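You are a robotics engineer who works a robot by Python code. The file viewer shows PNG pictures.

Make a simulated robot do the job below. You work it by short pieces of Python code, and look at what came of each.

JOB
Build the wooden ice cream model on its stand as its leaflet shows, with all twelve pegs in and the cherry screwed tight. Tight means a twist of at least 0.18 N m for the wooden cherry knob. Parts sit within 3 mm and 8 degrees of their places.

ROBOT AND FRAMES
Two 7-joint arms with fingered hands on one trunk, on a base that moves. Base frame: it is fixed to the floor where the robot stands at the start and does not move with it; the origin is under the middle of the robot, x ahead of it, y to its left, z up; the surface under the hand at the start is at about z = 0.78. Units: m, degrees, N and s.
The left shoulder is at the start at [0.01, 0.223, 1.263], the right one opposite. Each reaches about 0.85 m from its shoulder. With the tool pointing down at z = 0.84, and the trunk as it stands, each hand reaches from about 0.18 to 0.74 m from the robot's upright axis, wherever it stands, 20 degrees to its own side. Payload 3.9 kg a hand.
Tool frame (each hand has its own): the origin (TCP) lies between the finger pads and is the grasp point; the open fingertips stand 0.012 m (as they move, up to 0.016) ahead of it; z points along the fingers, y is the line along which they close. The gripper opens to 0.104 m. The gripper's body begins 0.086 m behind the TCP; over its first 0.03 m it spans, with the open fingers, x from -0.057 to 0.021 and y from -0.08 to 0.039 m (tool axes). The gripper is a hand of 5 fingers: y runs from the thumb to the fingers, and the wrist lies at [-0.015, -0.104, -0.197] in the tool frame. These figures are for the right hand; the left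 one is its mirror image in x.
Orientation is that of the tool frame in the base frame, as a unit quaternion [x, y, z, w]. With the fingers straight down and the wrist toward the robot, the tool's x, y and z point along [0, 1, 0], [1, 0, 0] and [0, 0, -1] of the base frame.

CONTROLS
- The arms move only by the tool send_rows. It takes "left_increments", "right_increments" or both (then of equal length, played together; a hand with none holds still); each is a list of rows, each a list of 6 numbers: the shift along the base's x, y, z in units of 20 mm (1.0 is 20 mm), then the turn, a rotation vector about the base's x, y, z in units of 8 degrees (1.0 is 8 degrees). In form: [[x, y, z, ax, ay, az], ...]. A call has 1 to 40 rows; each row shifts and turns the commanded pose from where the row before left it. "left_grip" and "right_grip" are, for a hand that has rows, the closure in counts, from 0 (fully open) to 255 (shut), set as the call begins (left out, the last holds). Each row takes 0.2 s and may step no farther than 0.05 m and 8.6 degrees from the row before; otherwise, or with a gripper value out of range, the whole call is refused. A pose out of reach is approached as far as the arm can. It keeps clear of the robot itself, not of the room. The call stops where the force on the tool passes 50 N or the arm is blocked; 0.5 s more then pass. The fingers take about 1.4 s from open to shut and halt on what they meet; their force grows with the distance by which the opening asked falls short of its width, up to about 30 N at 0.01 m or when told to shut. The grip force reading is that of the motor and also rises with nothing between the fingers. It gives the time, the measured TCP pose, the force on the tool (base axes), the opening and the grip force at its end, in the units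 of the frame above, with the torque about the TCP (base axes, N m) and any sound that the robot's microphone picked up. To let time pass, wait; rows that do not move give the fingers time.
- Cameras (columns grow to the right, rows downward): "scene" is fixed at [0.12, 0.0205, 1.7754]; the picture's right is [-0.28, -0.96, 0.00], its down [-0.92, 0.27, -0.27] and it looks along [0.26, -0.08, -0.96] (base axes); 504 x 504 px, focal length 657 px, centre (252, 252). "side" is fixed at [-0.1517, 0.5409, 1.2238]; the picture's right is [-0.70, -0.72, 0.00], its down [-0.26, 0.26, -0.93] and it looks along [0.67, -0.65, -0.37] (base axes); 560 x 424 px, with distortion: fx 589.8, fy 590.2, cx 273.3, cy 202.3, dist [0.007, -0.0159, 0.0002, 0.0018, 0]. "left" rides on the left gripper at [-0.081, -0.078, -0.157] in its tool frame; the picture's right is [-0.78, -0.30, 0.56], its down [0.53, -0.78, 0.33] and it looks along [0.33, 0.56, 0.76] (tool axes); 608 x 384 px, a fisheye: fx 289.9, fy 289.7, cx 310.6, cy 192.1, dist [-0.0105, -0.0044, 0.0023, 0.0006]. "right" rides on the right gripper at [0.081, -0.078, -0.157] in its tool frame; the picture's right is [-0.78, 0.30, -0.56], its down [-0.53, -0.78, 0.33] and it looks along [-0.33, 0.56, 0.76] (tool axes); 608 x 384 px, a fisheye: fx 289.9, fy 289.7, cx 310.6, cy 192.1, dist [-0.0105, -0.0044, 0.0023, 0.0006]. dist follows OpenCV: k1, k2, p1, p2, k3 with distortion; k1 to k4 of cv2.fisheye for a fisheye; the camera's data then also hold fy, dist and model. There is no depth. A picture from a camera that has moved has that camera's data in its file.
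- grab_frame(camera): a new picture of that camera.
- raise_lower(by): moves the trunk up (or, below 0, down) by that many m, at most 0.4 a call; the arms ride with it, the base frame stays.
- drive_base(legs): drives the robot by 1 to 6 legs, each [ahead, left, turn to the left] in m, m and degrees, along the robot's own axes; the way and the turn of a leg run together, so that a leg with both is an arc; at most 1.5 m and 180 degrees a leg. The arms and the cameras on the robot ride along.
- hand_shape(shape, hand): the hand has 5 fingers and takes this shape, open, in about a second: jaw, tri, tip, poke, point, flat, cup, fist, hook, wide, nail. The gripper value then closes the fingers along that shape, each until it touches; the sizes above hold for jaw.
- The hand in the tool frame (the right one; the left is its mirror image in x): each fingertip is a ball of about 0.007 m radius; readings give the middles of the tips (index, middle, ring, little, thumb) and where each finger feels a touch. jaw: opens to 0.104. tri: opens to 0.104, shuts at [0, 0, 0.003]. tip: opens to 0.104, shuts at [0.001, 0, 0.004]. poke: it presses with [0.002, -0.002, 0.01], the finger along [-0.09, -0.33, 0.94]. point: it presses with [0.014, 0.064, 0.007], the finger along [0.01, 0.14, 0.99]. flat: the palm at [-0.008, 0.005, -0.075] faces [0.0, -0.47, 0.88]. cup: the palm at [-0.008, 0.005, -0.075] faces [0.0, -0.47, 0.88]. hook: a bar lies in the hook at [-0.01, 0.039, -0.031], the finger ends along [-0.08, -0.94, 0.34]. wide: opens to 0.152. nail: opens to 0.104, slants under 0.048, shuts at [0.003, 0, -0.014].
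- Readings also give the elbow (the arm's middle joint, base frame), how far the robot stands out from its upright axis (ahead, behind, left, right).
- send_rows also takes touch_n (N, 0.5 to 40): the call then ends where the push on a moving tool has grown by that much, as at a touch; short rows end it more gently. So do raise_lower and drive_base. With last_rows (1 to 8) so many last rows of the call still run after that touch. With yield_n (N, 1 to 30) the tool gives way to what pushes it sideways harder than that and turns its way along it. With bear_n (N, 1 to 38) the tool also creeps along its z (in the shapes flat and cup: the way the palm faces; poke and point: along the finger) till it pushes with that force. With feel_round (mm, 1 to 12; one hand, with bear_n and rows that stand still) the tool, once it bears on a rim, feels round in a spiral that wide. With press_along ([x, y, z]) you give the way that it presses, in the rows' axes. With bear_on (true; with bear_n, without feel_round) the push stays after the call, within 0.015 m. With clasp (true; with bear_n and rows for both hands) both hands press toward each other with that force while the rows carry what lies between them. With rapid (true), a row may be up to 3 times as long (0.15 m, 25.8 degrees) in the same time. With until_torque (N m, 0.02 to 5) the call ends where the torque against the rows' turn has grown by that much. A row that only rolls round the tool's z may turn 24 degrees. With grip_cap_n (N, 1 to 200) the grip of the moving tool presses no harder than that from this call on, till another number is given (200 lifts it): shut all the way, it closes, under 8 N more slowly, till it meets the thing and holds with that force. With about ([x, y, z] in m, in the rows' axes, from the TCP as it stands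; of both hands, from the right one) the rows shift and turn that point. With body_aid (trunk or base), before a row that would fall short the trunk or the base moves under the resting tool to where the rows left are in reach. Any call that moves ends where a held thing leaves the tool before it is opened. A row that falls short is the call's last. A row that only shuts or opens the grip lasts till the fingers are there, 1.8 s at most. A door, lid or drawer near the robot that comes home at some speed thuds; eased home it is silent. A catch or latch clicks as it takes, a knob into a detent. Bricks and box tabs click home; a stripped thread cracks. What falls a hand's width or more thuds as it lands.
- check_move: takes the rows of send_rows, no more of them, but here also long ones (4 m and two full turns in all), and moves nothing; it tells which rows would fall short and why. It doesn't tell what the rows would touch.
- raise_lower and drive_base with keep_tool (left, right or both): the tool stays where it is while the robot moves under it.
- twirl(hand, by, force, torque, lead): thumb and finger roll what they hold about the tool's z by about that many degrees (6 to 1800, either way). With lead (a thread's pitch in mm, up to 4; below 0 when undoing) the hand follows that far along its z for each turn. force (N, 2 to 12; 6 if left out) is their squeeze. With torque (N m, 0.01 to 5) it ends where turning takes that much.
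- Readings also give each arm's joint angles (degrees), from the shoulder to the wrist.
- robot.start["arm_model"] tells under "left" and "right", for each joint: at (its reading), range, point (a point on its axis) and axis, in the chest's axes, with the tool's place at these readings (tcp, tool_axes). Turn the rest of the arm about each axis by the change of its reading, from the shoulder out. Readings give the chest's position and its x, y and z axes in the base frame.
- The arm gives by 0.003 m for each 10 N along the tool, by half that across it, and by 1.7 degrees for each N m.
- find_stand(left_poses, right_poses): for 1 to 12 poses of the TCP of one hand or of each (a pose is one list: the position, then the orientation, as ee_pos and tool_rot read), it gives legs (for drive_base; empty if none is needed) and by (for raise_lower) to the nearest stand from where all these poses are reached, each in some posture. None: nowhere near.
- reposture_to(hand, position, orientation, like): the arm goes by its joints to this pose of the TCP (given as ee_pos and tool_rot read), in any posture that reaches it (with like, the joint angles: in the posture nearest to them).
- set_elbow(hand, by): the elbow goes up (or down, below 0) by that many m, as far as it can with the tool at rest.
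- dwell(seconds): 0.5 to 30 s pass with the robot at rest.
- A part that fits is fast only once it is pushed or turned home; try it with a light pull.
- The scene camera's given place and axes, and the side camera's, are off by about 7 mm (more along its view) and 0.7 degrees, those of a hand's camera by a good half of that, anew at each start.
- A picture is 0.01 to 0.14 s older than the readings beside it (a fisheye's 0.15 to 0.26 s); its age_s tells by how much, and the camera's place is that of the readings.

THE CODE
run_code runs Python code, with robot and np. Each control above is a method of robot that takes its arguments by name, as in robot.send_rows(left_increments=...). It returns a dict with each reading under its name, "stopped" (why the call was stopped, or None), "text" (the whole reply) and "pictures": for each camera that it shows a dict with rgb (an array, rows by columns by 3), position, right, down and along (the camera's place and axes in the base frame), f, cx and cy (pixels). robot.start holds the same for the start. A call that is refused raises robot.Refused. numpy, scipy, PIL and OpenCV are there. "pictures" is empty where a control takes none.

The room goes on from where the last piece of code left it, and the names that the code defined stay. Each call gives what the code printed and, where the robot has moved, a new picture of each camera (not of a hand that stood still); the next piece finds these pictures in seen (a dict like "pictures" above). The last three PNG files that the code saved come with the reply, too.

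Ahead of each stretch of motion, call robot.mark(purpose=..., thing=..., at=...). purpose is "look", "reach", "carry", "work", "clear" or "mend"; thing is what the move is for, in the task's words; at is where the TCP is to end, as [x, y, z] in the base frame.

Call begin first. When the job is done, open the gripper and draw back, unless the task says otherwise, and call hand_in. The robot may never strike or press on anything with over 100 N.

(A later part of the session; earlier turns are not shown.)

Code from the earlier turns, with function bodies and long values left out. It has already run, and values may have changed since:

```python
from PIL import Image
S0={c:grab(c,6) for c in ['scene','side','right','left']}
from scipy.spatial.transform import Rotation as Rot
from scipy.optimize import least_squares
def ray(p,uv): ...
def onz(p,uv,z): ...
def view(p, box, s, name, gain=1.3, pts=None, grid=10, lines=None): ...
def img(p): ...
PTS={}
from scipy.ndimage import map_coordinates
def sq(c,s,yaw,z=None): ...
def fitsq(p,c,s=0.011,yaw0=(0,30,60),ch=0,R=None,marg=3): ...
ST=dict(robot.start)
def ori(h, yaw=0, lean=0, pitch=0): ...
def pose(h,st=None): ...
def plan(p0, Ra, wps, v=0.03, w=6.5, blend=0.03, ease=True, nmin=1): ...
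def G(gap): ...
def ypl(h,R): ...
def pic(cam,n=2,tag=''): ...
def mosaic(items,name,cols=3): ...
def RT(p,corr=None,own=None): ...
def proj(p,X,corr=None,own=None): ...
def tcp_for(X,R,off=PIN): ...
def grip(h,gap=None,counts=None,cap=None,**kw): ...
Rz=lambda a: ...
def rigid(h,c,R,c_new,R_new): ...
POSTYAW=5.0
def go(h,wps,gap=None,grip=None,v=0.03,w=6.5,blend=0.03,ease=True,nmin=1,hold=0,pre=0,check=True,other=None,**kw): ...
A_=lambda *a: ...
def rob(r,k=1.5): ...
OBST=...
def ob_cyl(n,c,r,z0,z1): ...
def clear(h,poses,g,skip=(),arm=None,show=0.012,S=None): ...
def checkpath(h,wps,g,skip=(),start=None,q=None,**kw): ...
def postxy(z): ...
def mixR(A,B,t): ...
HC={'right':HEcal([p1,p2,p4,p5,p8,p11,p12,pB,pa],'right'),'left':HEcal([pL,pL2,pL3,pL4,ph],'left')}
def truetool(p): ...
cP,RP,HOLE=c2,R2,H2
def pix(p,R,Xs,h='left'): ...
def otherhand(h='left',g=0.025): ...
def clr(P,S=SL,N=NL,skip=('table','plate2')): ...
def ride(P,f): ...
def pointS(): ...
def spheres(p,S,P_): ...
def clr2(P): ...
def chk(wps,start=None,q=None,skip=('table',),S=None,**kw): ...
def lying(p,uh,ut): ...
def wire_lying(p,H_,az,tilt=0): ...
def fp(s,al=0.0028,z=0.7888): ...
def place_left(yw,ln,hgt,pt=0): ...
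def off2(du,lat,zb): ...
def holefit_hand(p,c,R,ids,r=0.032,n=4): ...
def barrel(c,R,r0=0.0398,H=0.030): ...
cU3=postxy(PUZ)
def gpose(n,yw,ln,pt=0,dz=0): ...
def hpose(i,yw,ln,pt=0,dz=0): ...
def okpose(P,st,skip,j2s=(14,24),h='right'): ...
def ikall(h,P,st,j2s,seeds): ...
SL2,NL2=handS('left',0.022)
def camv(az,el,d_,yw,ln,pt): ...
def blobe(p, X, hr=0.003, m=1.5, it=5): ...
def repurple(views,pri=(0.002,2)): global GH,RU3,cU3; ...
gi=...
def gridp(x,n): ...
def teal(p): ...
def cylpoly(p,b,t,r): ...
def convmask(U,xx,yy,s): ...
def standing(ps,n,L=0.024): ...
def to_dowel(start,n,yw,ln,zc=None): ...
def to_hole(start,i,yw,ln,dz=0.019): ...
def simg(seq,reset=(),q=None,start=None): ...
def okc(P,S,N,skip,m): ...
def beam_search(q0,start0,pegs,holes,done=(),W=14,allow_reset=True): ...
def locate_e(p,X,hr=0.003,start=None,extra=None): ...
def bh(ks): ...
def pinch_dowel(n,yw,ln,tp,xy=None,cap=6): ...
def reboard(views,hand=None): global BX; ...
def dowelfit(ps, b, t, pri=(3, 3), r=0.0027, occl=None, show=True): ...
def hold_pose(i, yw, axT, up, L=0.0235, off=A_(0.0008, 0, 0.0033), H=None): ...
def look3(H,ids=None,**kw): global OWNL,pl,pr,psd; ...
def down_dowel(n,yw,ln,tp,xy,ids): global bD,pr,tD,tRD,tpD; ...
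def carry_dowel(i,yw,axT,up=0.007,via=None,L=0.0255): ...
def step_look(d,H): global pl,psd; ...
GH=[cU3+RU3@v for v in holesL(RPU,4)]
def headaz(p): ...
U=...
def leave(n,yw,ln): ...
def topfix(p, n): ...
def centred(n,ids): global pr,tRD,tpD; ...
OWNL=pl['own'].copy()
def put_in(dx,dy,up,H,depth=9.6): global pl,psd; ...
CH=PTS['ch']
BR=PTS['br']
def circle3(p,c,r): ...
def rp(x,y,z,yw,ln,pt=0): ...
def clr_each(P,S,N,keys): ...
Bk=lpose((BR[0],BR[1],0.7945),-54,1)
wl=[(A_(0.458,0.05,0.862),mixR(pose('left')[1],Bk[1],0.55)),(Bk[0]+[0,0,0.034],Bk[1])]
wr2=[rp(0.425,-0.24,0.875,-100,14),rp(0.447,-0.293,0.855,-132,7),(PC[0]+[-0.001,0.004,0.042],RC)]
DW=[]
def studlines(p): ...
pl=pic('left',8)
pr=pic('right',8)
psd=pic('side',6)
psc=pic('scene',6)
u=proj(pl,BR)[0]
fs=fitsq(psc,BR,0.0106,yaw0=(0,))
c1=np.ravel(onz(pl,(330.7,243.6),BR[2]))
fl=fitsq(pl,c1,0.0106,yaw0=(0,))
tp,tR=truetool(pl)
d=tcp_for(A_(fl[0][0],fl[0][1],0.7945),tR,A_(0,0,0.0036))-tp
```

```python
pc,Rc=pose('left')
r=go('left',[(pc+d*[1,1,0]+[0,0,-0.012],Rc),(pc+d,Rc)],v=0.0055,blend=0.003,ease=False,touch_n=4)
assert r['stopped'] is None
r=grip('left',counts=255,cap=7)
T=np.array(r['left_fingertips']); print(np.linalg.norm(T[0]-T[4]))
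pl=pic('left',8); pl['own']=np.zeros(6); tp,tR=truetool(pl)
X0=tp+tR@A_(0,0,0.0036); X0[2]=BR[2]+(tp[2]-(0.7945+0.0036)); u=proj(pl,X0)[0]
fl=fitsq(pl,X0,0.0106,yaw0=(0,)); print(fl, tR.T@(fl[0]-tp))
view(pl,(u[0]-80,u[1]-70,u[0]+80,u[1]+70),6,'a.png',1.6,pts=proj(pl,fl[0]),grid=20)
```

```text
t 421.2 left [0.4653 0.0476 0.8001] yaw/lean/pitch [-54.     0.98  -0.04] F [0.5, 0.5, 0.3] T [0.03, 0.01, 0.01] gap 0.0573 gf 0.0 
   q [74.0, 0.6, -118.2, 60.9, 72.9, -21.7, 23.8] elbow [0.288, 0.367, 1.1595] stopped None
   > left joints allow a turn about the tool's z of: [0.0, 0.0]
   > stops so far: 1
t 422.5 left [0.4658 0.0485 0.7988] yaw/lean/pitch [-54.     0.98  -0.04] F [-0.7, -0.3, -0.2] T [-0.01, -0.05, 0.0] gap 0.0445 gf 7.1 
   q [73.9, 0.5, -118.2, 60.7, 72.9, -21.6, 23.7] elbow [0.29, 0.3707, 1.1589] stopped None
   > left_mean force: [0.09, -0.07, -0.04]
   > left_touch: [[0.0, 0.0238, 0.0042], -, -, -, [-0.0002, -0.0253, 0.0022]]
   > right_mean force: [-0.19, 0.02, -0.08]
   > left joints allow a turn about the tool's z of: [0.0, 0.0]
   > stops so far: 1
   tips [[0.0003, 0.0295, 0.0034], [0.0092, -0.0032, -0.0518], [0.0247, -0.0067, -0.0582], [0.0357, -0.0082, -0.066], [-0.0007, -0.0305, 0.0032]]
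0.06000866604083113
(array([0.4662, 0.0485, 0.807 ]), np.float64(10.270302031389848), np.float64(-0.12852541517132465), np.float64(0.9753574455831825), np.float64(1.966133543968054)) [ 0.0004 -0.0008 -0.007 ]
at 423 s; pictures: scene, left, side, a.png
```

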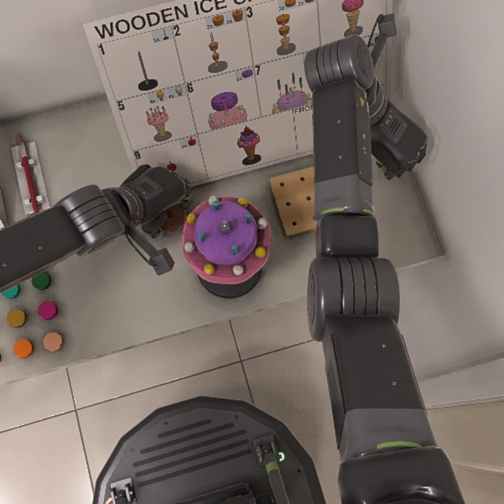

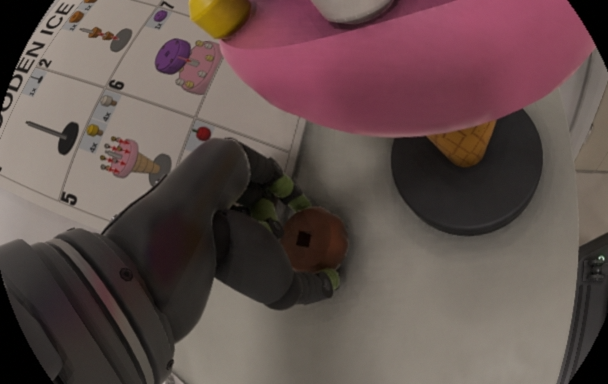

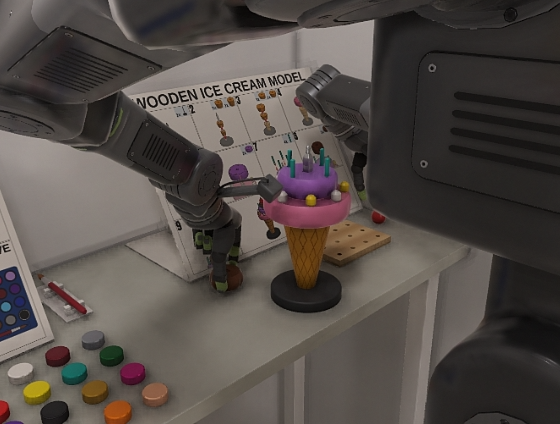

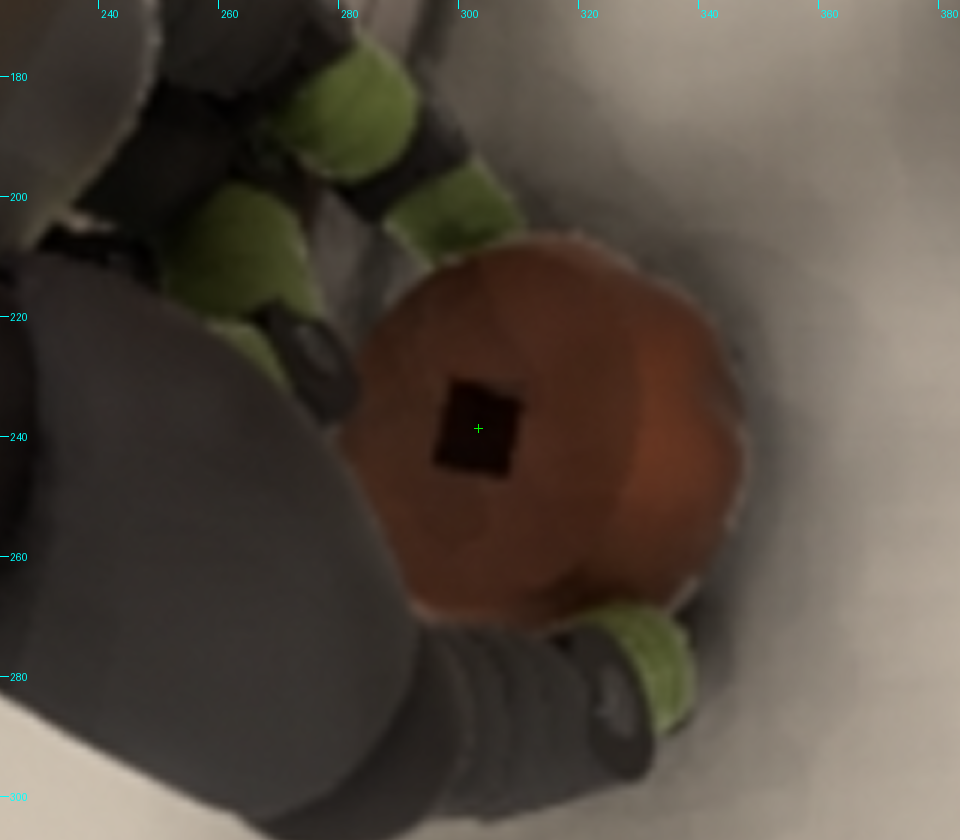

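```python
OBST.pop('br',None)
tp_,tR_=pose('left'); offB=A_(0.0006,-0.0005,-0.0062); cB=tp_+tR_@offB; RB=Rz(-0.3)
hov=rigid('left',cB,RB,postxy(1.04),Rz(POSTYAW-0.5)); print(hov[0],ypl('left',hov[1]))
wps=[(tp_+[0,0.002,0.06],tR_),(A_(0.458,0.055,0.99),tR_),(A_(0.415,0.025,1.052),hov[1]),(hov[0]+[0.004,0.004,0.012],hov[1]),hov]
otherhand('right',0.036)
q,o=checkpath('left',wps,0.046,skip=('table',),v=0.006,blend=0.012)
best={}
for P1,R1 in plan(tp_,tR_,wps,v=0.004,blend=0.012):
    cc=P1+R1@offB; a=np.linspace(0,2*np.pi,24); pts_=np.vstack([cc+np.stack([r_*np.cos(a),r_*np.sin(a),0*a+dz_],1) for r_,dz_ in ((0.024,-0.013),(0.02,-0.0265),(0.008,-0.0265))])
    for k,f in OBST.items():
        if k!='table': best[k]=min(best.get(k,9),f(pts_).min())
print({k:round(v*1e3) for k,v in best.items() if v<0.03}); assert min(best.values())>0.005
robot.mark(purpose='carry',thing='brown top',at=rigid('left',cB,RB,postxy(0.9955),Rz(POSTYAW))[0].tolist())
go('left',wps,v=0.027,blend=0.012,hold=3)
pl=pic('left',8); psd=pic('side',10); psc=pic('scene',8)
tp2,tR2=pose('left'); cH=tp2+tR2@offB; RH=tR2@tR_.T@RB
mosaic([(p,proj(p,cH-[0,0,0.02])[0],r_,1.6,dict(pts=proj(p,np.vstack([cH,postxy(1.0045)]+[t_ for b_,t_ in DW])),grid=20)) for p,r_ in ((pl,80),(psd,40),(psc,45))],'a.png',3)
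```

```text
[ 0.3676 -0.0204  1.0338] [-49.1995   0.9781  -0.0437]
sim end q [ 103.   -1. -108.   94.   69.  -46.   60.] elbow [0.299 0.358 1.325] | min elbow edge y 0.293 at x 0.30 min wrist y 0.071 limit margin [ 66  22  29  49  84  69 112]
   clear: [('leaflet', 11.9, 'curled', 0)]
{'leaflet': 22, 'post': 9, 'd3': 22, 'd0': 22, 'd1': 22, 'd2': 22}
t 426.3 left [ 0.3665 -0.0203  1.0351] yaw/lean/pitch [-49.51   1.15   0.18] F [0.1, -0.2, -1.0] T [-0.03, 0.01, -0.06] gap 0.0445 gf 6.8 
   q [101.3, -0.2, -107.2, 94.9, 67.9, -47.3, 59.7] elbow [0.2988, 0.3617, 1.3213] stopped None
   > left_mean force: [-0.05, -0.03, -0.57]
   > left_touch: [[0.0003, 0.0247, 0.004], -, -, -, [0.0001, -0.0249, 0.003]]
   > right_mean force: [0.05, 0.64, 0.12]
   > left joints allow a turn about the tool's z of: [110.0, -80.0]
   > stops so far: 1
at 426 s; pictures: scene, left, side, a.png
```

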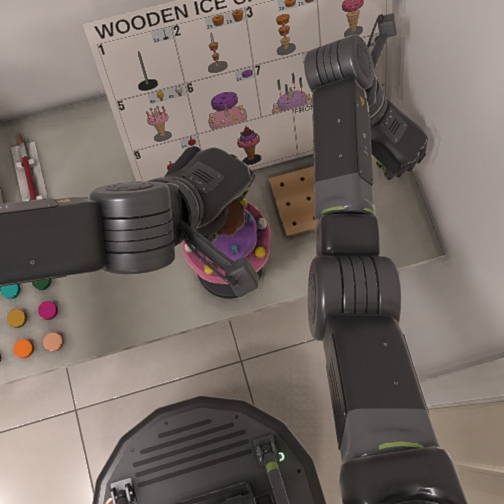

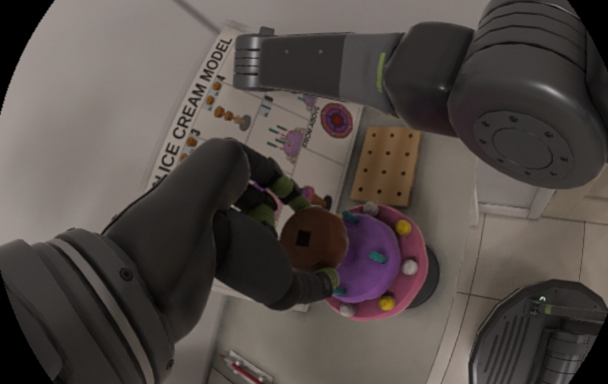

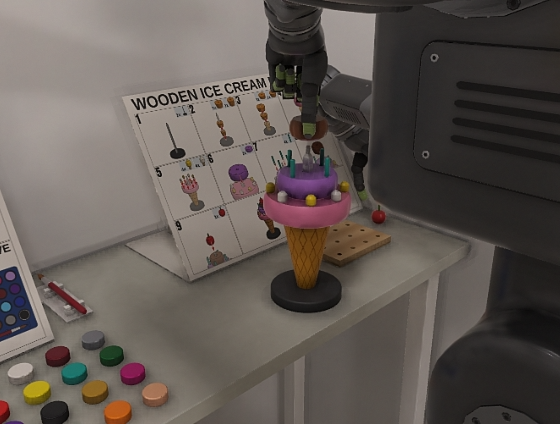

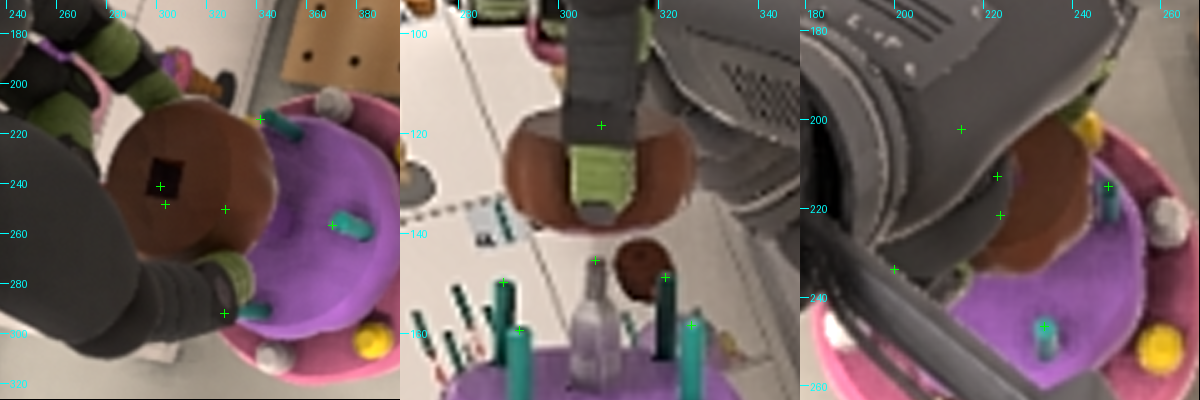

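```python
pl['own']=np.zeros(6)
ks=[k for k in gi]; Xb=np.array(bh(ks)); Ub=np.array([blobe(pl,x,m=4) for x in Xb]); print(np.round(Ub-proj(pl,Xb),1))
def dmid(p,i,sh):
    b_,t_=DW[i]; u=proj(p,(b_+t_)/2)[0]+sh; T_=teal(p)
    for it in range(5):
        yy,xx=np.mgrid[int(u[1]-16):int(u[1]+17),int(u[0]-16):int(u[0]+17)]; g=T_[yy,xx]; w_=np.clip((g-0.05)/0.2,0,1)*(np.hypot(xx-u[0],yy-u[1])<14); u=np.array([(w_*xx).sum(),(w_*yy).sum()])/w_.sum()
    return u
Xd=np.array([(DW[i][0]+DW[i][1])/2 for i in (2,)]); Ud=np.array([dmid(pl,i,(2,-2)) for i in (2,)]); print(Ud-proj(pl,Xd))
po=np.array([0.002]*3+[np.radians(0.3)]*3)
q=least_squares(lambda x:np.concatenate([rob(((proj(pl,Xb,own=x)-Ub)/0.25).ravel(),2),((proj(pl,Xd,own=x)-Ud)/0.4).ravel(),x/po]),np.zeros(6),x_scale=0.001); pl['own']=q.x; print(np.round(q.x[:3]*1e3,1),np.round(np.degrees(q.x[3:]),2),np.round(proj(pl,Xd)-Ud,1))
tp,tR=truetool(pl); print('true-read',(tp-pose('left')[0])*1e3)
X0=tp+tR@offB; fl=fitsq(pl,X0,0.0106,yaw0=(4,)); print(fl,(fl[0]-postxy(fl[0][2]))*1e3)
def browl(c):
    a=np.linspace(0,2*np.pi,49); return [c+np.stack([r*np.cos(a),r*np.sin(a),0*a+z],1) for r,z in ((0.0195,0),(0.0245,-0.013),(0.0195,-0.026))]
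view(psd,(280,100,336,170),14,'a.png',1.6,grid=5,lines=[proj(psd,b_) for b_ in browl(fl[0])]+studlines(psd))
view(pl,(260,180,420,330),6,'b.png',1.6,grid=20,pts=proj(pl,fl[0]),lines=[proj(pl,b_) for b_ in browl(fl[0])]+[np.vstack([U:=cylpoly(pl,b_,t_,0.0027),U[:1]]) for b_,t_ in DW[1:]])
for nm,p in (('now',psd),):
    A=img(p); print([round(float(A[125,x,0]/A[125,x,2]),2) for x in range(285,332)])
```

```text
[[ 0.9 -1.2]
 [ 0.9 -1.3]
 [ 0.8 -1.1]
 [ 0.7 -1.1]
 [ 0.9 -1.4]
 [ 0.8 -1.2]
 [ 0.5 -1.2]
 [ 0.8 -1.1]
 [ 0.7 -1.4]
 [ 0.5 -1.4]
 [ 0.5 -1.2]
 [ 0.5 -1.2]]
[[ 2.1554 -1.8403]]
[-1.9  0.4 -1.1] [-0.18  0.02  0.14] [[-0.1 -0.1]]
true-read [ 0.206  -0.3288  0.9311]
(array([ 0.3676, -0.02  ,  1.0422]), np.float64(10.464828318660462), np.float64(4.324285789412073), np.float64(0.9146892537298479), np.float64(1.7489230960980666)) [-0.2081 -0.4742  0.    ]
[1.14, 1.14, 1.14, 1.18, 1.34, 1.8, 2.2, 2.21, 2.05, 2.09, 2.2, 2.2, 2.15, 2.14, 2.22, 2.2, 3.4, 2.93, 1.4, 1.61, 1.72, 1.73, 1.77, 1.75, 1.73, 1.65, 1.58, 1.55, 1.59, 1.42, 1.53, 3.07, 2.51, 2.64, 2.4, 2.41, 2.46, 2.57, 2.6, 2.49, 2.21, 1.83, 1.74, 1.37, 1.28, 1.19, 1.2]
at 426 s; pictures: a.png, b.png
```

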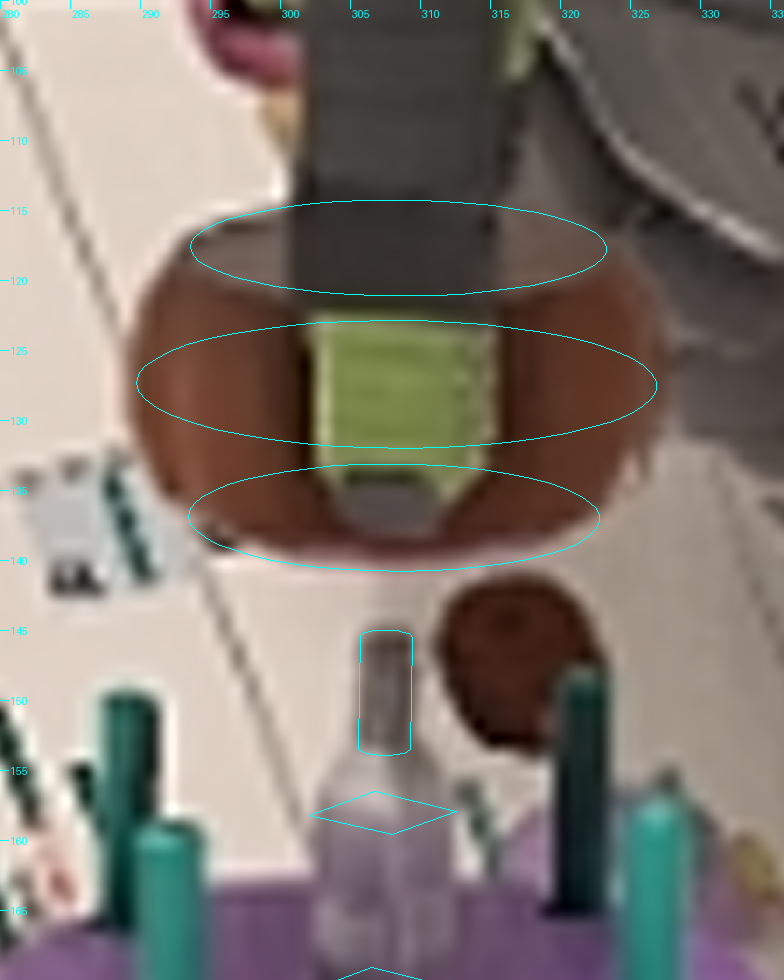

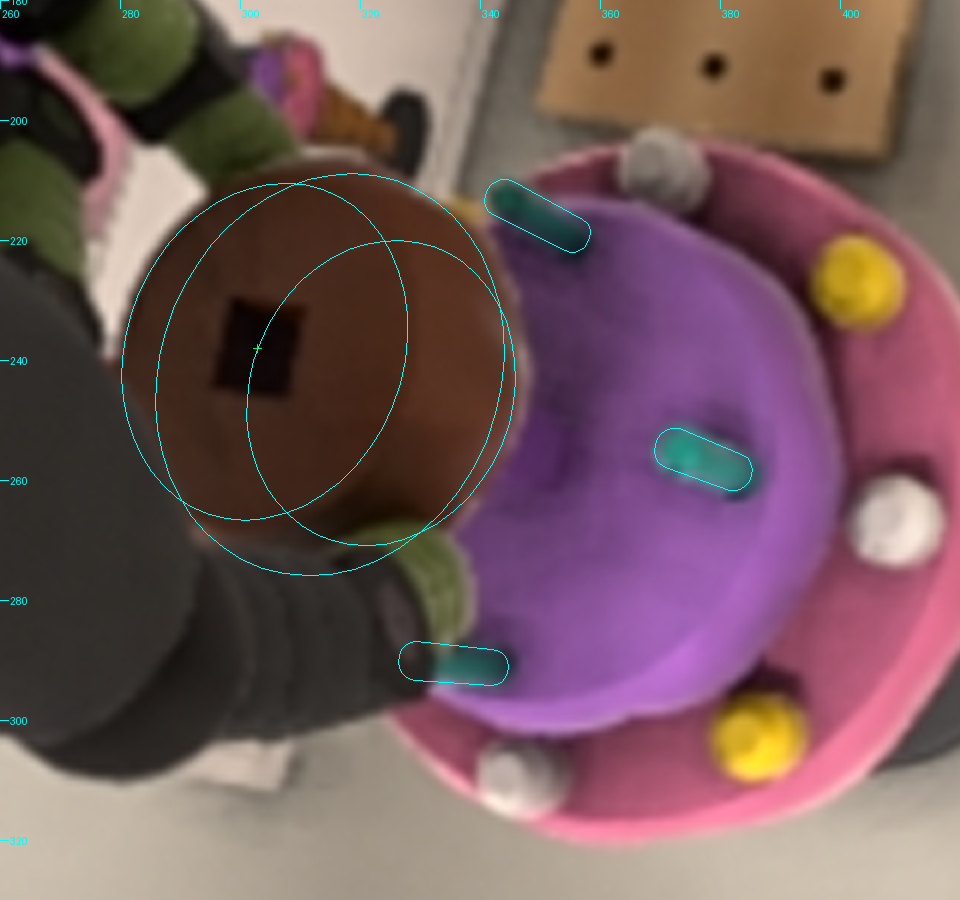

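```python
def brownness(p):
    a=img(p); return (a[...,0]-0.5*a[...,1]-0.5*a[...,2])/(a.mean(2)+8)
def outline(p,c,angs,r0,r1,mode):
    a=img(p); u=proj(p,c)[0]; out=[]
    for t in np.radians(angs):
        s=np.arange(r0,r1,0.1); P_=u+np.outer(s,[np.cos(t),np.sin(t)]); V=np.stack([map_coordinates(a[...,k],[P_[:,1],P_[:,0]],order=3) for k in range(3)],1)
        cin=V[:10].mean(0); cout=V[-10:].mean(0); w=(V-cin)@(cout-cin)/((cout-cin)@(cout-cin)); k=np.argmax(w>0.5); out.append(P_[k])
    return np.array(out)
p0=S0['scene']; p0['cam']='scene'
cm=BR-[0,0,0.013]; E=outline(p0,cm,np.arange(0,360,10),13,19.5,0); Y=np.array([np.ravel(onz(p0,e,cm[2])) for e in E])-cm
azs=np.degrees(np.arctan2(Y[:,1],Y[:,0]))%360; rs=np.hypot(Y[:,0],Y[:,1]); k=np.argsort(azs); print(np.round(azs[k]).astype(int),np.round(rs[k]*1e3,1))
i1=view(p0,(145,190,197,242),9,None,1.6,grid=0,pts=E); 
i2=view(psc,(200,190,252,242),9,None,1.6,grid=0,lines=[proj(psc,b_) for b_ in browl(fl[0])[1:2]])
im=Image.new('RGB',(940,470)); im.paste(i1,(0,0)); im.paste(i2,(470,0)); im.save('a.png')
```

```text
[  4  14  23  33  43  53  63  74  84  95 105 116 126 136 146 156 165 175 184 194 203 213 223 233 243 254 264 275 285 296 306 316 326 336 345 355] [26.3 25.7 25.2 25.7 26.4 25.9 25.3 25.6 25.8 25.6 24.5 24.  25.4 26.2 25.7 25.2 25.6 26.5 26.7 25.8 25.3 25.6 26.4 24.8 24.5 23.4 24.6 25.4 26.1 24.6 24.8 26.2 26.7 25.4 25.7 26.3]
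at 426 s; pictures: a.png
```

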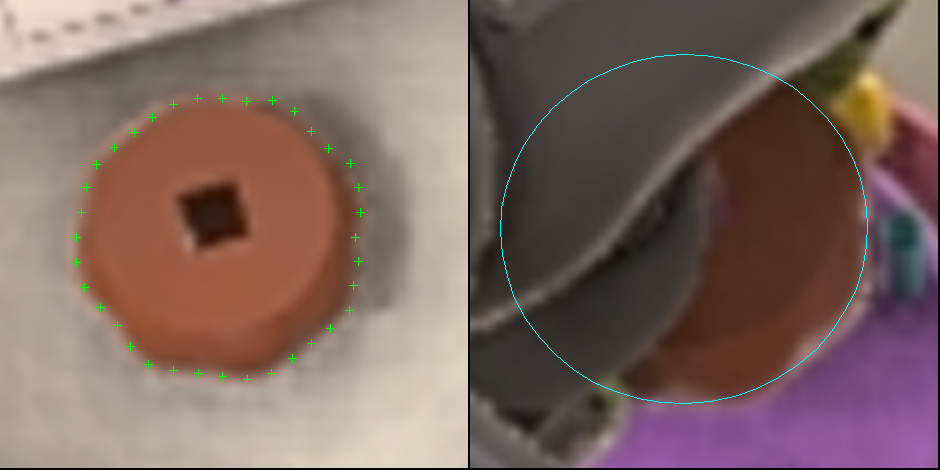

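```python
cB1=fl[0]+A_(0.0002,0,-0.0003); RB1=Rot.from_rotvec(np.radians(2.2)*A_(-0.76,-0.65,0)).as_matrix()@Rz(4.3)
a=rigid('left',cB1,RB1,postxy(cB1[2]-0.005),Rz(4.6)); b=rigid('left',cB1,RB1,postxy(1.003),Rz(4.6)); print(a[0],b[0],ypl('left',b[1]))
clear('left',[a,b,rigid('left',cB1,RB1,postxy(0.9955),Rz(3))],0.046)
r=go('left',[a,b],v=0.004,blend=0.002,ease=False,touch_n=3)
pl=pic('left',4); psd=pic('side',6)
mosaic([(p,proj(p,postxy(0.99))[0],r_,1.6,dict(grid=20)) for p,r_ in ((pl,80),(psd,40))],'a.png',2)
```

```text
[ 0.3663 -0.0196  1.0301] [ 0.3663 -0.0194  0.9962] [-49.2069   1.1564   2.3817]
   clear: [('d3', 4.7, 'index', 2), ('purple', 7.3, 'itip', 2), ('d1', 8.0, 'ttip', 2), ('post', 9.7, 'curled', 2)]
t 428.8 left [ 0.3668 -0.0194  0.9948] yaw/lean/pitch [-49.05   1.05   2.1 ] F [0.0, 0.0, 0.2] T [0.0, 0.02, 0.02] gap 0.0444 gf 7.3 
   q [95.5, -1.1, -107.6, 92.2, 64.7, -48.5, 58.5] elbow [0.3053, 0.357, 1.2887] stopped None
   > left_touch: [[-0.0001, 0.0242, 0.0041], -, -, -, [-0.0005, -0.0255, 0.0044]]
   > left joints allow a turn about the tool's z of: [100.0, -80.0]
   > stops so far: 1
at 429 s; pictures: scene, left, side, a.png
```

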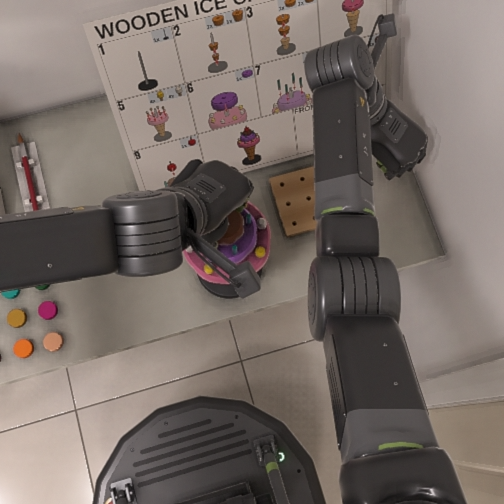

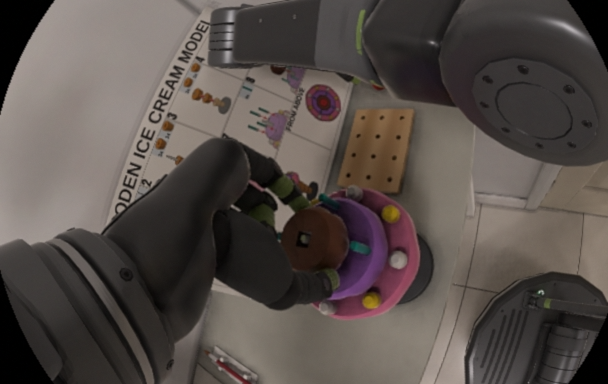

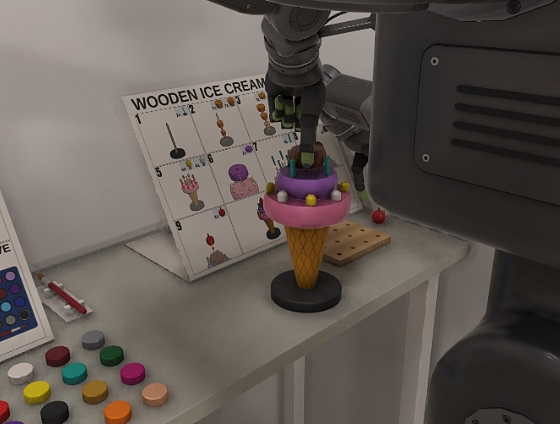

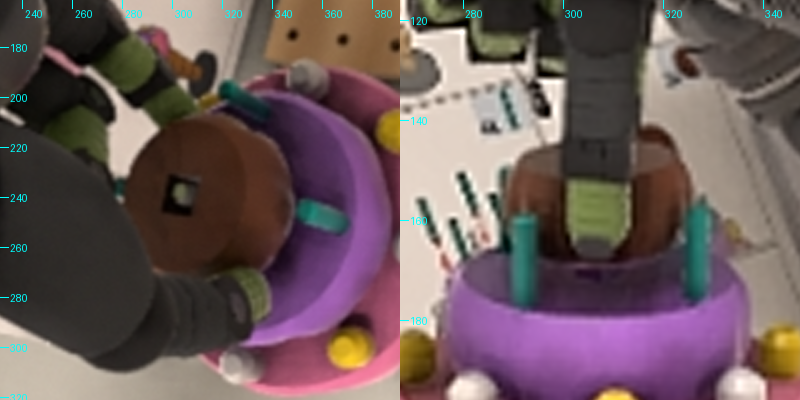

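```python
pc,Rc=pose('left'); Q=Rz(-1.5); cc=postxy(1.0)
r=go('left',[(cc+Q@(pc-cc)+[0,0,-0.008],Q@Rc)],v=0.002,ease=False,touch_n=2.2)
pl=pic('left',4); psd=pic('side',6)
mosaic([(p,proj(p,postxy(0.99))[0],r_,1.6,dict(grid=20)) for p,r_ in ((pl,80),(psd,40))],'a.png',2)
```

```text
t 430.6 left [ 0.3672 -0.0207  0.9898] yaw/lean/pitch [-50.36   1.25   2.28] F [-1.0, -0.4, 1.9] T [-0.02, -0.02, 0.05] gap 0.0444 gf 7.1 
   q [94.7, -1.1, -107.9, 91.5, 65.0, -47.4, 56.6] elbow [0.3022, 0.3576, 1.2825] stopped stopped in row 5 (left hand): the force on the tool changed by as much as was asked; the commanded pose now lies on the row's line, as far along as the tool got
   > left_touch: [[-0.0001, 0.0243, 0.0037], -, -, -, [0.0002, -0.0261, 0.0036]]
   > left joints allow a turn about the tool's z of: [100.0, -80.0]
   > stops so far: 1
   > stopped in row 5 (left hand): the force on the tool changed by as much as was asked; the commanded pose now lies on the row's line, as far along as the tool got
at 431 s; pictures: scene, left, side, a.png
```

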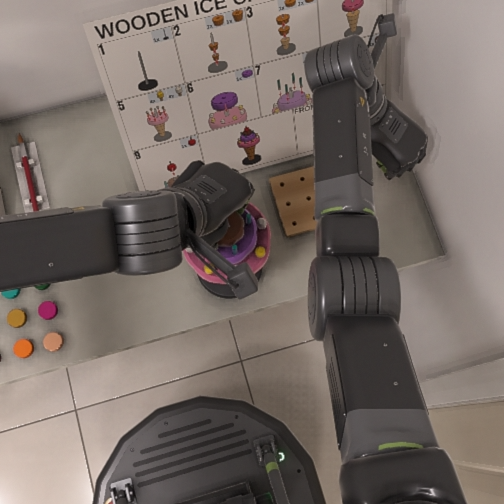

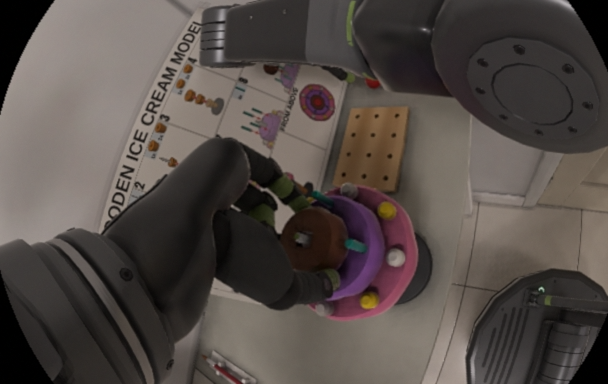

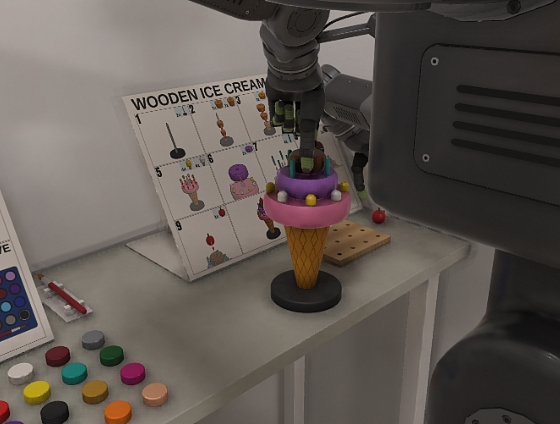

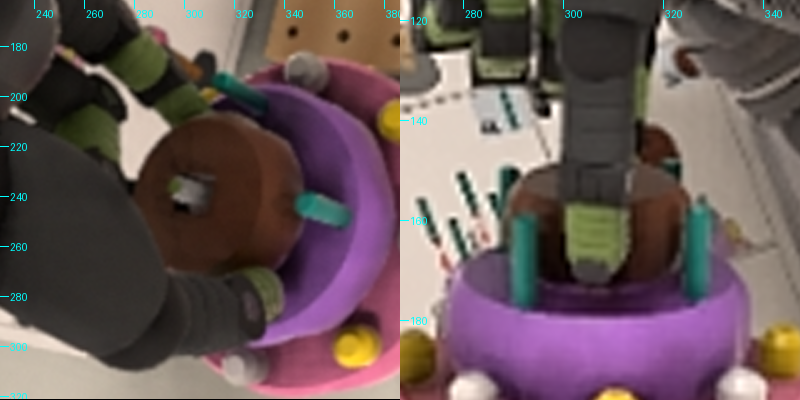

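```python
ST_TOP=postxy(1.0045); ob_cyl('brown',postxy(0.98)[:2],0.0265,0.9692,0.9957)
def camv3(az,el,d_,yw,ln,pt):
    c=ST_TOP+d_*A_(np.cos(np.radians(az))*np.cos(np.radians(el)),np.sin(np.radians(az))*np.cos(np.radians(el)),np.sin(np.radians(el))); R=ori('left',yw,ln,pt); return (c-R@HC['left'][1],R)
res=[]; Xs=np.array([ST_TOP+[0,0,z] for z in (-0.012,0.035)])
for az in (64,70,76):
  for el in (0,4,8):
    for d_ in (0.16,0.18,0.2,0.22):
      for yw in (-50,-40,-30,-20):
        for ln in (50,58,66,74):
          for pt in (0,-12,12):
            P=camv3(az,el,d_,yw,ln,pt); U=pix(P[0],P[1],Xs); rr_=np.hypot(U[:,0]-310,U[:,1]-192).max()
            if U[:,1].min()<15 or U[:,1].max()>370 or rr_>285: continue
            cl=clr(P,SL2,NL2,('plate2','hand'))
            if cl[0]<0.016: continue
            res.append((az,el,d_,yw,ln,pt,cl,rr_,P))
print(len(res)); res.sort(key=lambda r:r[7]*0.4+r[2]*1500+r[0]+r[1]*4+r[4]*0.5); k=0
for r_ in res[:200]:
    b=ikall('left',r_[8],ST,(0,10),([55,0,-76,40,119,-50,-25],))
    if b and b[0]>12 and b[2][3]>28:
        print(r_[:6],round(r_[6][0]*1e3),r_[6][1:],int(r_[7]),np.round(r_[8][0],3),int(b[0]),np.round(b[2])); k+=1
        if k>12: break
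FZ=0.7935
def ring(z,r): a=np.linspace(0,2*np.pi,60); return postxy(z)+r*np.stack([np.cos(a),np.sin(a),0*a],1)
view(psd,(262,262,352,320),11,'a.png',2.2,grid=10,lines=[proj(psd,ring(FZ,0.052)),proj(psd,ring(0.7786,0.052))])
```

```text
225
(76, 0, 0.18, -40, 58, -12) 25 ('leaflet', 'curled') 268 [0.441 0.011 0.868] 23 [ 43.   0. -51.  41. 115. -51. -37.]
(76, 8, 0.16, -40, 50, -12) 22 ('pink', 'thumb') 274 [0.452 0.006 0.879] 23 [ 42.   0. -46.  50.  96. -48. -26.]
(76, 0, 0.18, -30, 66, -12) 19 ('pink', 'thumb') 263 [0.452 0.001 0.882] 23 [ 40.   0. -48.  44. 118. -45. -34.]
(76, 8, 0.16, -30, 58, -12) 17 ('pink', 'thumb') 272 [ 0.46  -0.003  0.89 ] 23 [ 38.   0. -44.  53.  98. -41. -22.]
(70, 8, 0.16, -20, 74, -12) 21 ('pink', 'thumb') 267 [ 0.479 -0.032  0.921] 15 [ 45.   0. -63.  44. 148. -32. -42.]
(76, 0, 0.18, -20, 74, -12) 19 ('pink', 'ttip') 264 [ 0.469 -0.006  0.899] 23 [ 37.   0. -48.  46. 129. -37. -37.]
(76, 8, 0.16, -20, 66, -12) 20 ('pink', 'thumb') 274 [ 0.473 -0.01   0.904] 23 [ 35.   0. -44.  55. 105. -33. -21.]
(76, 4, 0.18, -40, 58, -12) 19 ('pink', 'thumb') 252 [0.441 0.01  0.88 ] 23 [ 42.   0. -46.  45. 108. -52. -32.]
(70, 4, 0.18, -50, 58, 0) 18 ('cone', 'itip') 272 [0.413 0.026 0.859] 23 [ 52.   0. -69.  34. 124. -59. -30.]
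(76, 8, 0.18, -50, 50, -12) 21 ('pink', 'thumb') 242 [0.434 0.019 0.882] 23 [ 45.   0. -49.  44. 103. -58. -34.]
(70, 8, 0.18, -50, 50, -12) 23 ('leaflet', 'curled') 257 [0.452 0.014 0.882] 16 [ 59.   0. -85.  33. 147. -51. -48.]
(76, 0, 0.2, -40, 66, -12) 18 ('pink', 'thumb') 230 [0.43  0.016 0.882] 23 [ 43.   0. -50.  39. 121. -56. -38.]
(70, 4, 0.18, -30, 66, 0) 22 ('pink', 'thumb') 281 [0.446 0.009 0.874] 23 [ 39.   0. -44.  48. 101. -48. -13.]
at 431 s; pictures: a.png
```

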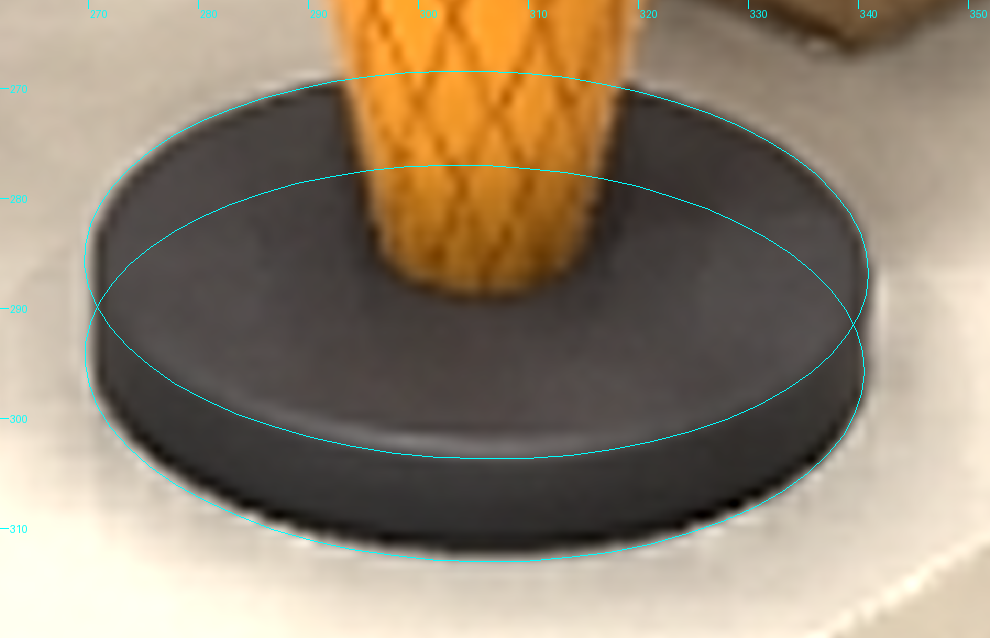

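```python
LV3=camv3(76,5,0.18,-42,55,-11); print(LV3[0],clr(LV3,SL2,NL2,('plate2','hand')),pix(*LV3,Xs))
pc,Rc=pose('left')
for k,wl in enumerate(([(pc+[0,0,0.036],Rc),(A_(0.425,0.06,1.025),mixR(Rc,LV3[1],0.12)),(A_(0.455,0.065,0.93),mixR(Rc,LV3[1],0.4)),(A_(0.452,0.04,0.885),mixR(Rc,LV3[1],0.75)),LV3],
           [(pc+[0,0,0.036],Rc),(A_(0.425,0.06,1.025),mixR(Rc,LV3[1],0.05)),(A_(0.455,0.065,0.9),mixR(Rc,LV3[1],0.25)),(A_(0.452,0.04,0.875),mixR(Rc,LV3[1],0.7)),LV3])):
    q,o=checkpath('left',wl,0.058,v=0.005,w=2.5,blend=0.008); print(np.round([x[0] for x in o[::10]]))
```

```text
[0.44   0.0164 0.8771] (np.float64(0.0239115923976476), 'pink', 'thumb') [[492.9674 123.6479]
 [526.4919  53.043 ]]
sim end q [ 50.   5. -69.  46. 129. -44. -36.] elbow [0.232 0.393 1.057] | min elbow edge y 0.290 at x 0.30 min wrist y 0.066 limit margin [ 72  22  39  44  35  66 116]
   clear: [('brown', 1.1, 'ttip', 0), ('d3', 8.0, 'itip', 0), ('d1', 9.9, 'ttip', 0), ('purple', 10.6, 'itip', 0)]
[[  95.   -1. -108.   91.   66.  -47.   56.]
 [  98.    2. -105.   93.   71.  -48.   52.]
 [  96.   10. -105.   93.   75.  -44.   44.]
 [  93.   15. -104.   90.   81.  -39.   34.]
 [  84.   17. -103.   83.   89.  -32.   21.]
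 [  70.   16.  -94.   71.  104.  -31.   -1.]
 [  53.    9.  -74.   53.  124.  -40.  -29.]]
sim end q [ 50.   5. -69.  46. 129. -44. -36.] elbow [0.233 0.393 1.057] | min elbow edge y 0.290 at x 0.30 min wrist y 0.066 limit margin [ 72  22  39  44  35  66 116]
   clear: [('brown', 1.1, 'ttip', 0), ('d3', 8.0, 'itip', 0), ('d1', 9.9, 'ttip', 0), ('purple', 10.7, 'itip', 0)]
[[  95.   -1. -108.   91.   66.  -47.   56.]
 [  98.    2. -105.   92.   71.  -48.   52.]
 [  97.    9. -106.   93.   74.  -45.   44.]
 [  95.   13. -106.   91.   77.  -41.   37.]
 [  88.   14. -107.   85.   79.  -35.   32.]
 [  80.   13. -106.   77.   85.  -29.   21.]
 [  63.   13.  -88.   63.  111.  -32.  -14.]
 [  50.    5.  -69.   46.  129.  -44.  -36.]]
at 431 s; pictures: none, as the robot has not moved
```

```python
wl=[(pc+[0,0,0.038],Rc),(A_(0.425,0.06,1.027),mixR(Rc,LV3[1],0.12)),(A_(0.455,0.065,0.93),mixR(Rc,LV3[1],0.4)),(A_(0.452,0.04,0.885),mixR(Rc,LV3[1],0.75)),LV3]
robot.mark(purpose='clear',thing='brown top',at=LV3[0].tolist())
grip('left',gap=0.06)
go('left',wl,v=0.022,w=7,blend=0.006,hold=2)
pl=pic('left',10); psd=pic('side',12); psc=pic('scene',12); pr=pic('right',10)
view(pl,(400,20,608,240),4,'b.png',1.7,grid=20,pts=proj(pl,np.array([ST_TOP]+[t_ for b_,t_ in DW])))
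mosaic([(p,proj(p,postxy(0.985))[0],r_,1.5,dict(grid=10,pts=proj(p,np.array([ST_TOP]+[t_ for b_,t_ in DW])),lines=[proj(p,b_) for b_ in browl(postxy(0.9955))[:1]])) for p,r_ in ((psd,35),(psc,50))],'a.png',2)
```

```text
t 432.1 left [ 0.3675 -0.0205  0.9894] yaw/lean/pitch [-50.36   1.25   2.28] F [-0.2, -0.5, -0.4] T [0.0, -0.01, 0.01] gap 0.0606 gf 0.0 
   q [94.6, -1.1, -108.0, 91.5, 65.1, -47.4, 56.5] elbow [0.3022, 0.3576, 1.2825] stopped None
   > left_mean force: [-0.61, 0.02, 0.3]
   > right_mean force: [0.0, 0.05, 0.03]
   > left joints allow a turn about the tool's z of: [100.0, -80.0]
   > stops so far: 1
   tips [[-0.0001, 0.0369, 0.0044], [0.0092, -0.0049, -0.0479], [0.0254, -0.0068, -0.0572], [0.0359, -0.0084, -0.0634], [0.0002, -0.0389, 0.0038]]
t 436.5 left [0.4389 0.0176 0.8761] yaw/lean/pitch [-41.81  54.91 -11.02] F [0.7, -0.1, 0.1] T [-0.02, 0.02, 0.02] gap 0.0607 gf 0.1 
   q [49.6, 6.4, -69.7, 48.2, 129.1, -43.1, -35.1] elbow [0.2303, 0.3975, 1.0562] stopped None
   > left_mean force: [0.43, 0.1, 0.08]
   > right_mean force: [-0.29, -0.05, 0.17]
   > left joints allow a turn about the tool's z of: [20.0, -110.0]
   > stops so far: 1
at 436 s; pictures: scene, left, side, b.png, a.png
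```

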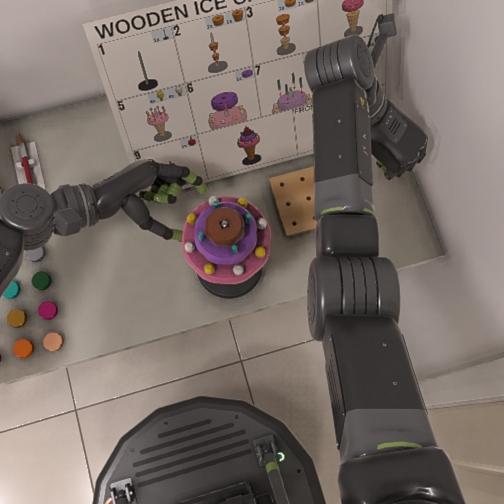

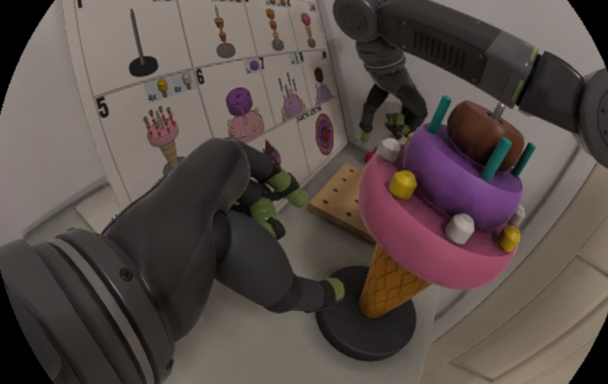

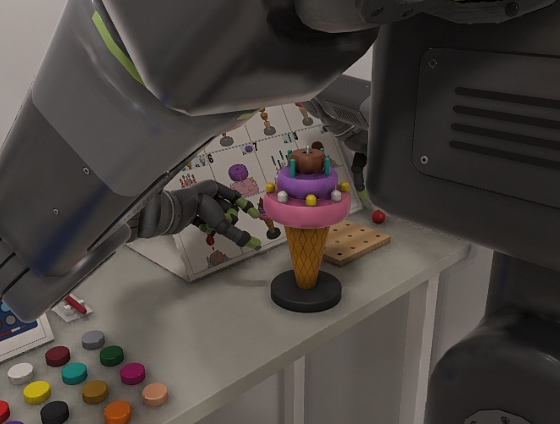

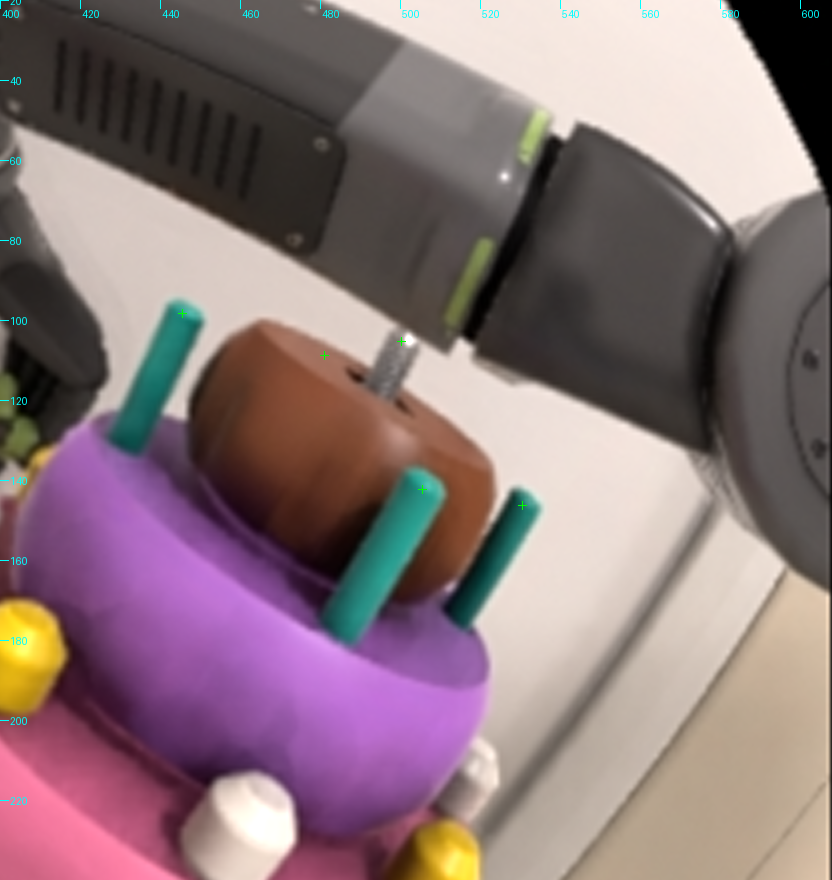

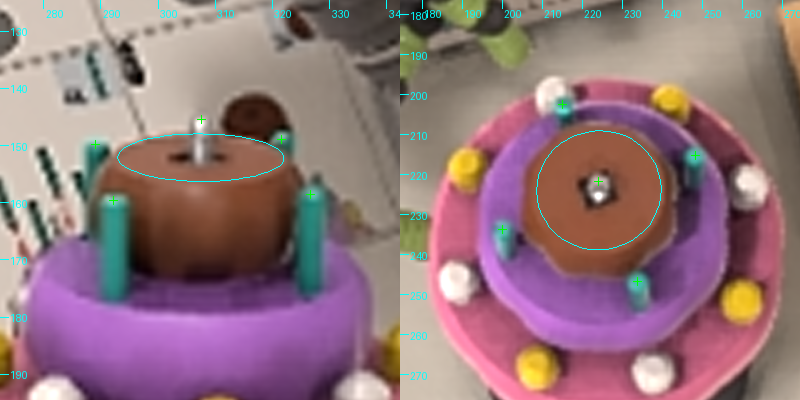

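```python
pr['own']=np.zeros(6); vis=[k for k in gi if 8<proj(pr,A_(*PTS[k][:2],0.7915))[0][1]<372]; print(vis)
locate_e(pr,bh([k for k in vis if k in('g2','w2','g4','g3','w4')])); tp,tR=truetool(pr); print('true-read',(tp-pose('right')[0])*1e3,ypl('right',tR))
def redness(p):
    a=img(p); return (a[...,0]-a[...,1])/(a[...,0]+a[...,1]+10)
def balledge(p,c,r,angs=None):
    g=redness(p); u=proj(p,c)[0]; C=circle3(p,c,r)[:-1]; out=[]
    for e in C:
        d=e-u; L=np.linalg.norm(d); s=np.arange(-3.5,3.5,0.1); P_=e+np.outer(s,d/L); V=map_coordinates(g,[P_[:,1],P_[:,0]],order=3); a_,b_=V[:8].mean(),V[-8:].mean()
        if a_-b_<0.2: continue
        k=np.argmax(V<(a_+b_)/2); out.append(P_[k])
    return np.array(out)
def fitball(ps,c,r,pri=(0.004,0.002),keep=None):
    for it in range(2):
        E=[balledge(p,c,r) for p in ps]
        if keep: E=[e[keep(p,e)] for p,e in zip(ps,E)]
        D=[(RT(p)[1],np.array([ray(p,u)[1] if isinstance(ray(p,u),tuple) else ray(p,u) for u in e]).reshape(-1,3)) for p,e in zip(ps,E)]
        def res(x):
            o=[]
            for t,V in D:
                V=V/np.linalg.norm(V,axis=1)[:,None]; w=c+x[:3]/1e3-t; o.append((np.linalg.norm(np.cross(V,w),axis=1)-(r+x[3]/1e3))/0.0004)
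            return np.concatenate(o+[x[:3]/(pri[0]*1e3),[x[3]/(pri[1]*1e3)]])
        x=least_squares(res,np.zeros(4),loss='soft_l1').x; c=c+x[:3]/1e3; r=r+x[3]/1e3
    print('ball',c,'r %.2f'%(r*1e3),[len(e) for e in E]); return c,r,E
cC,rC,E=fitball([pr,psd],CH,0.013)
wallx=np.array([[x,y,0.7786] for y in (-0.349,) for x in np.linspace(0.4,0.55,12)])
view(pr,(190,170,350,300),6,'b.png',1.7,grid=20,pts=E[0],lines=[circle3(pr,cC,rC),proj(pr,wallx),proj(pr,np.array([cC+[0,0,0.012],cC+[0,0,0.025]]))])
```

```text
['w2', 'g2', 'g3', 'g4', 'y3', 'w4', 'y4']
right own [-2.5 -0.7 -0.2] [ 0.06 -0.02  0.15] [0.1 0.1 0.  0.1 0.1]
true-read [ 0.4338 -0.3571 -0.6997] [-138.2684    3.8953   -0.6379]
ball [ 0.4538 -0.3107  0.7904] r 12.68 [33, 40]
at 436 s; pictures: b.png
```

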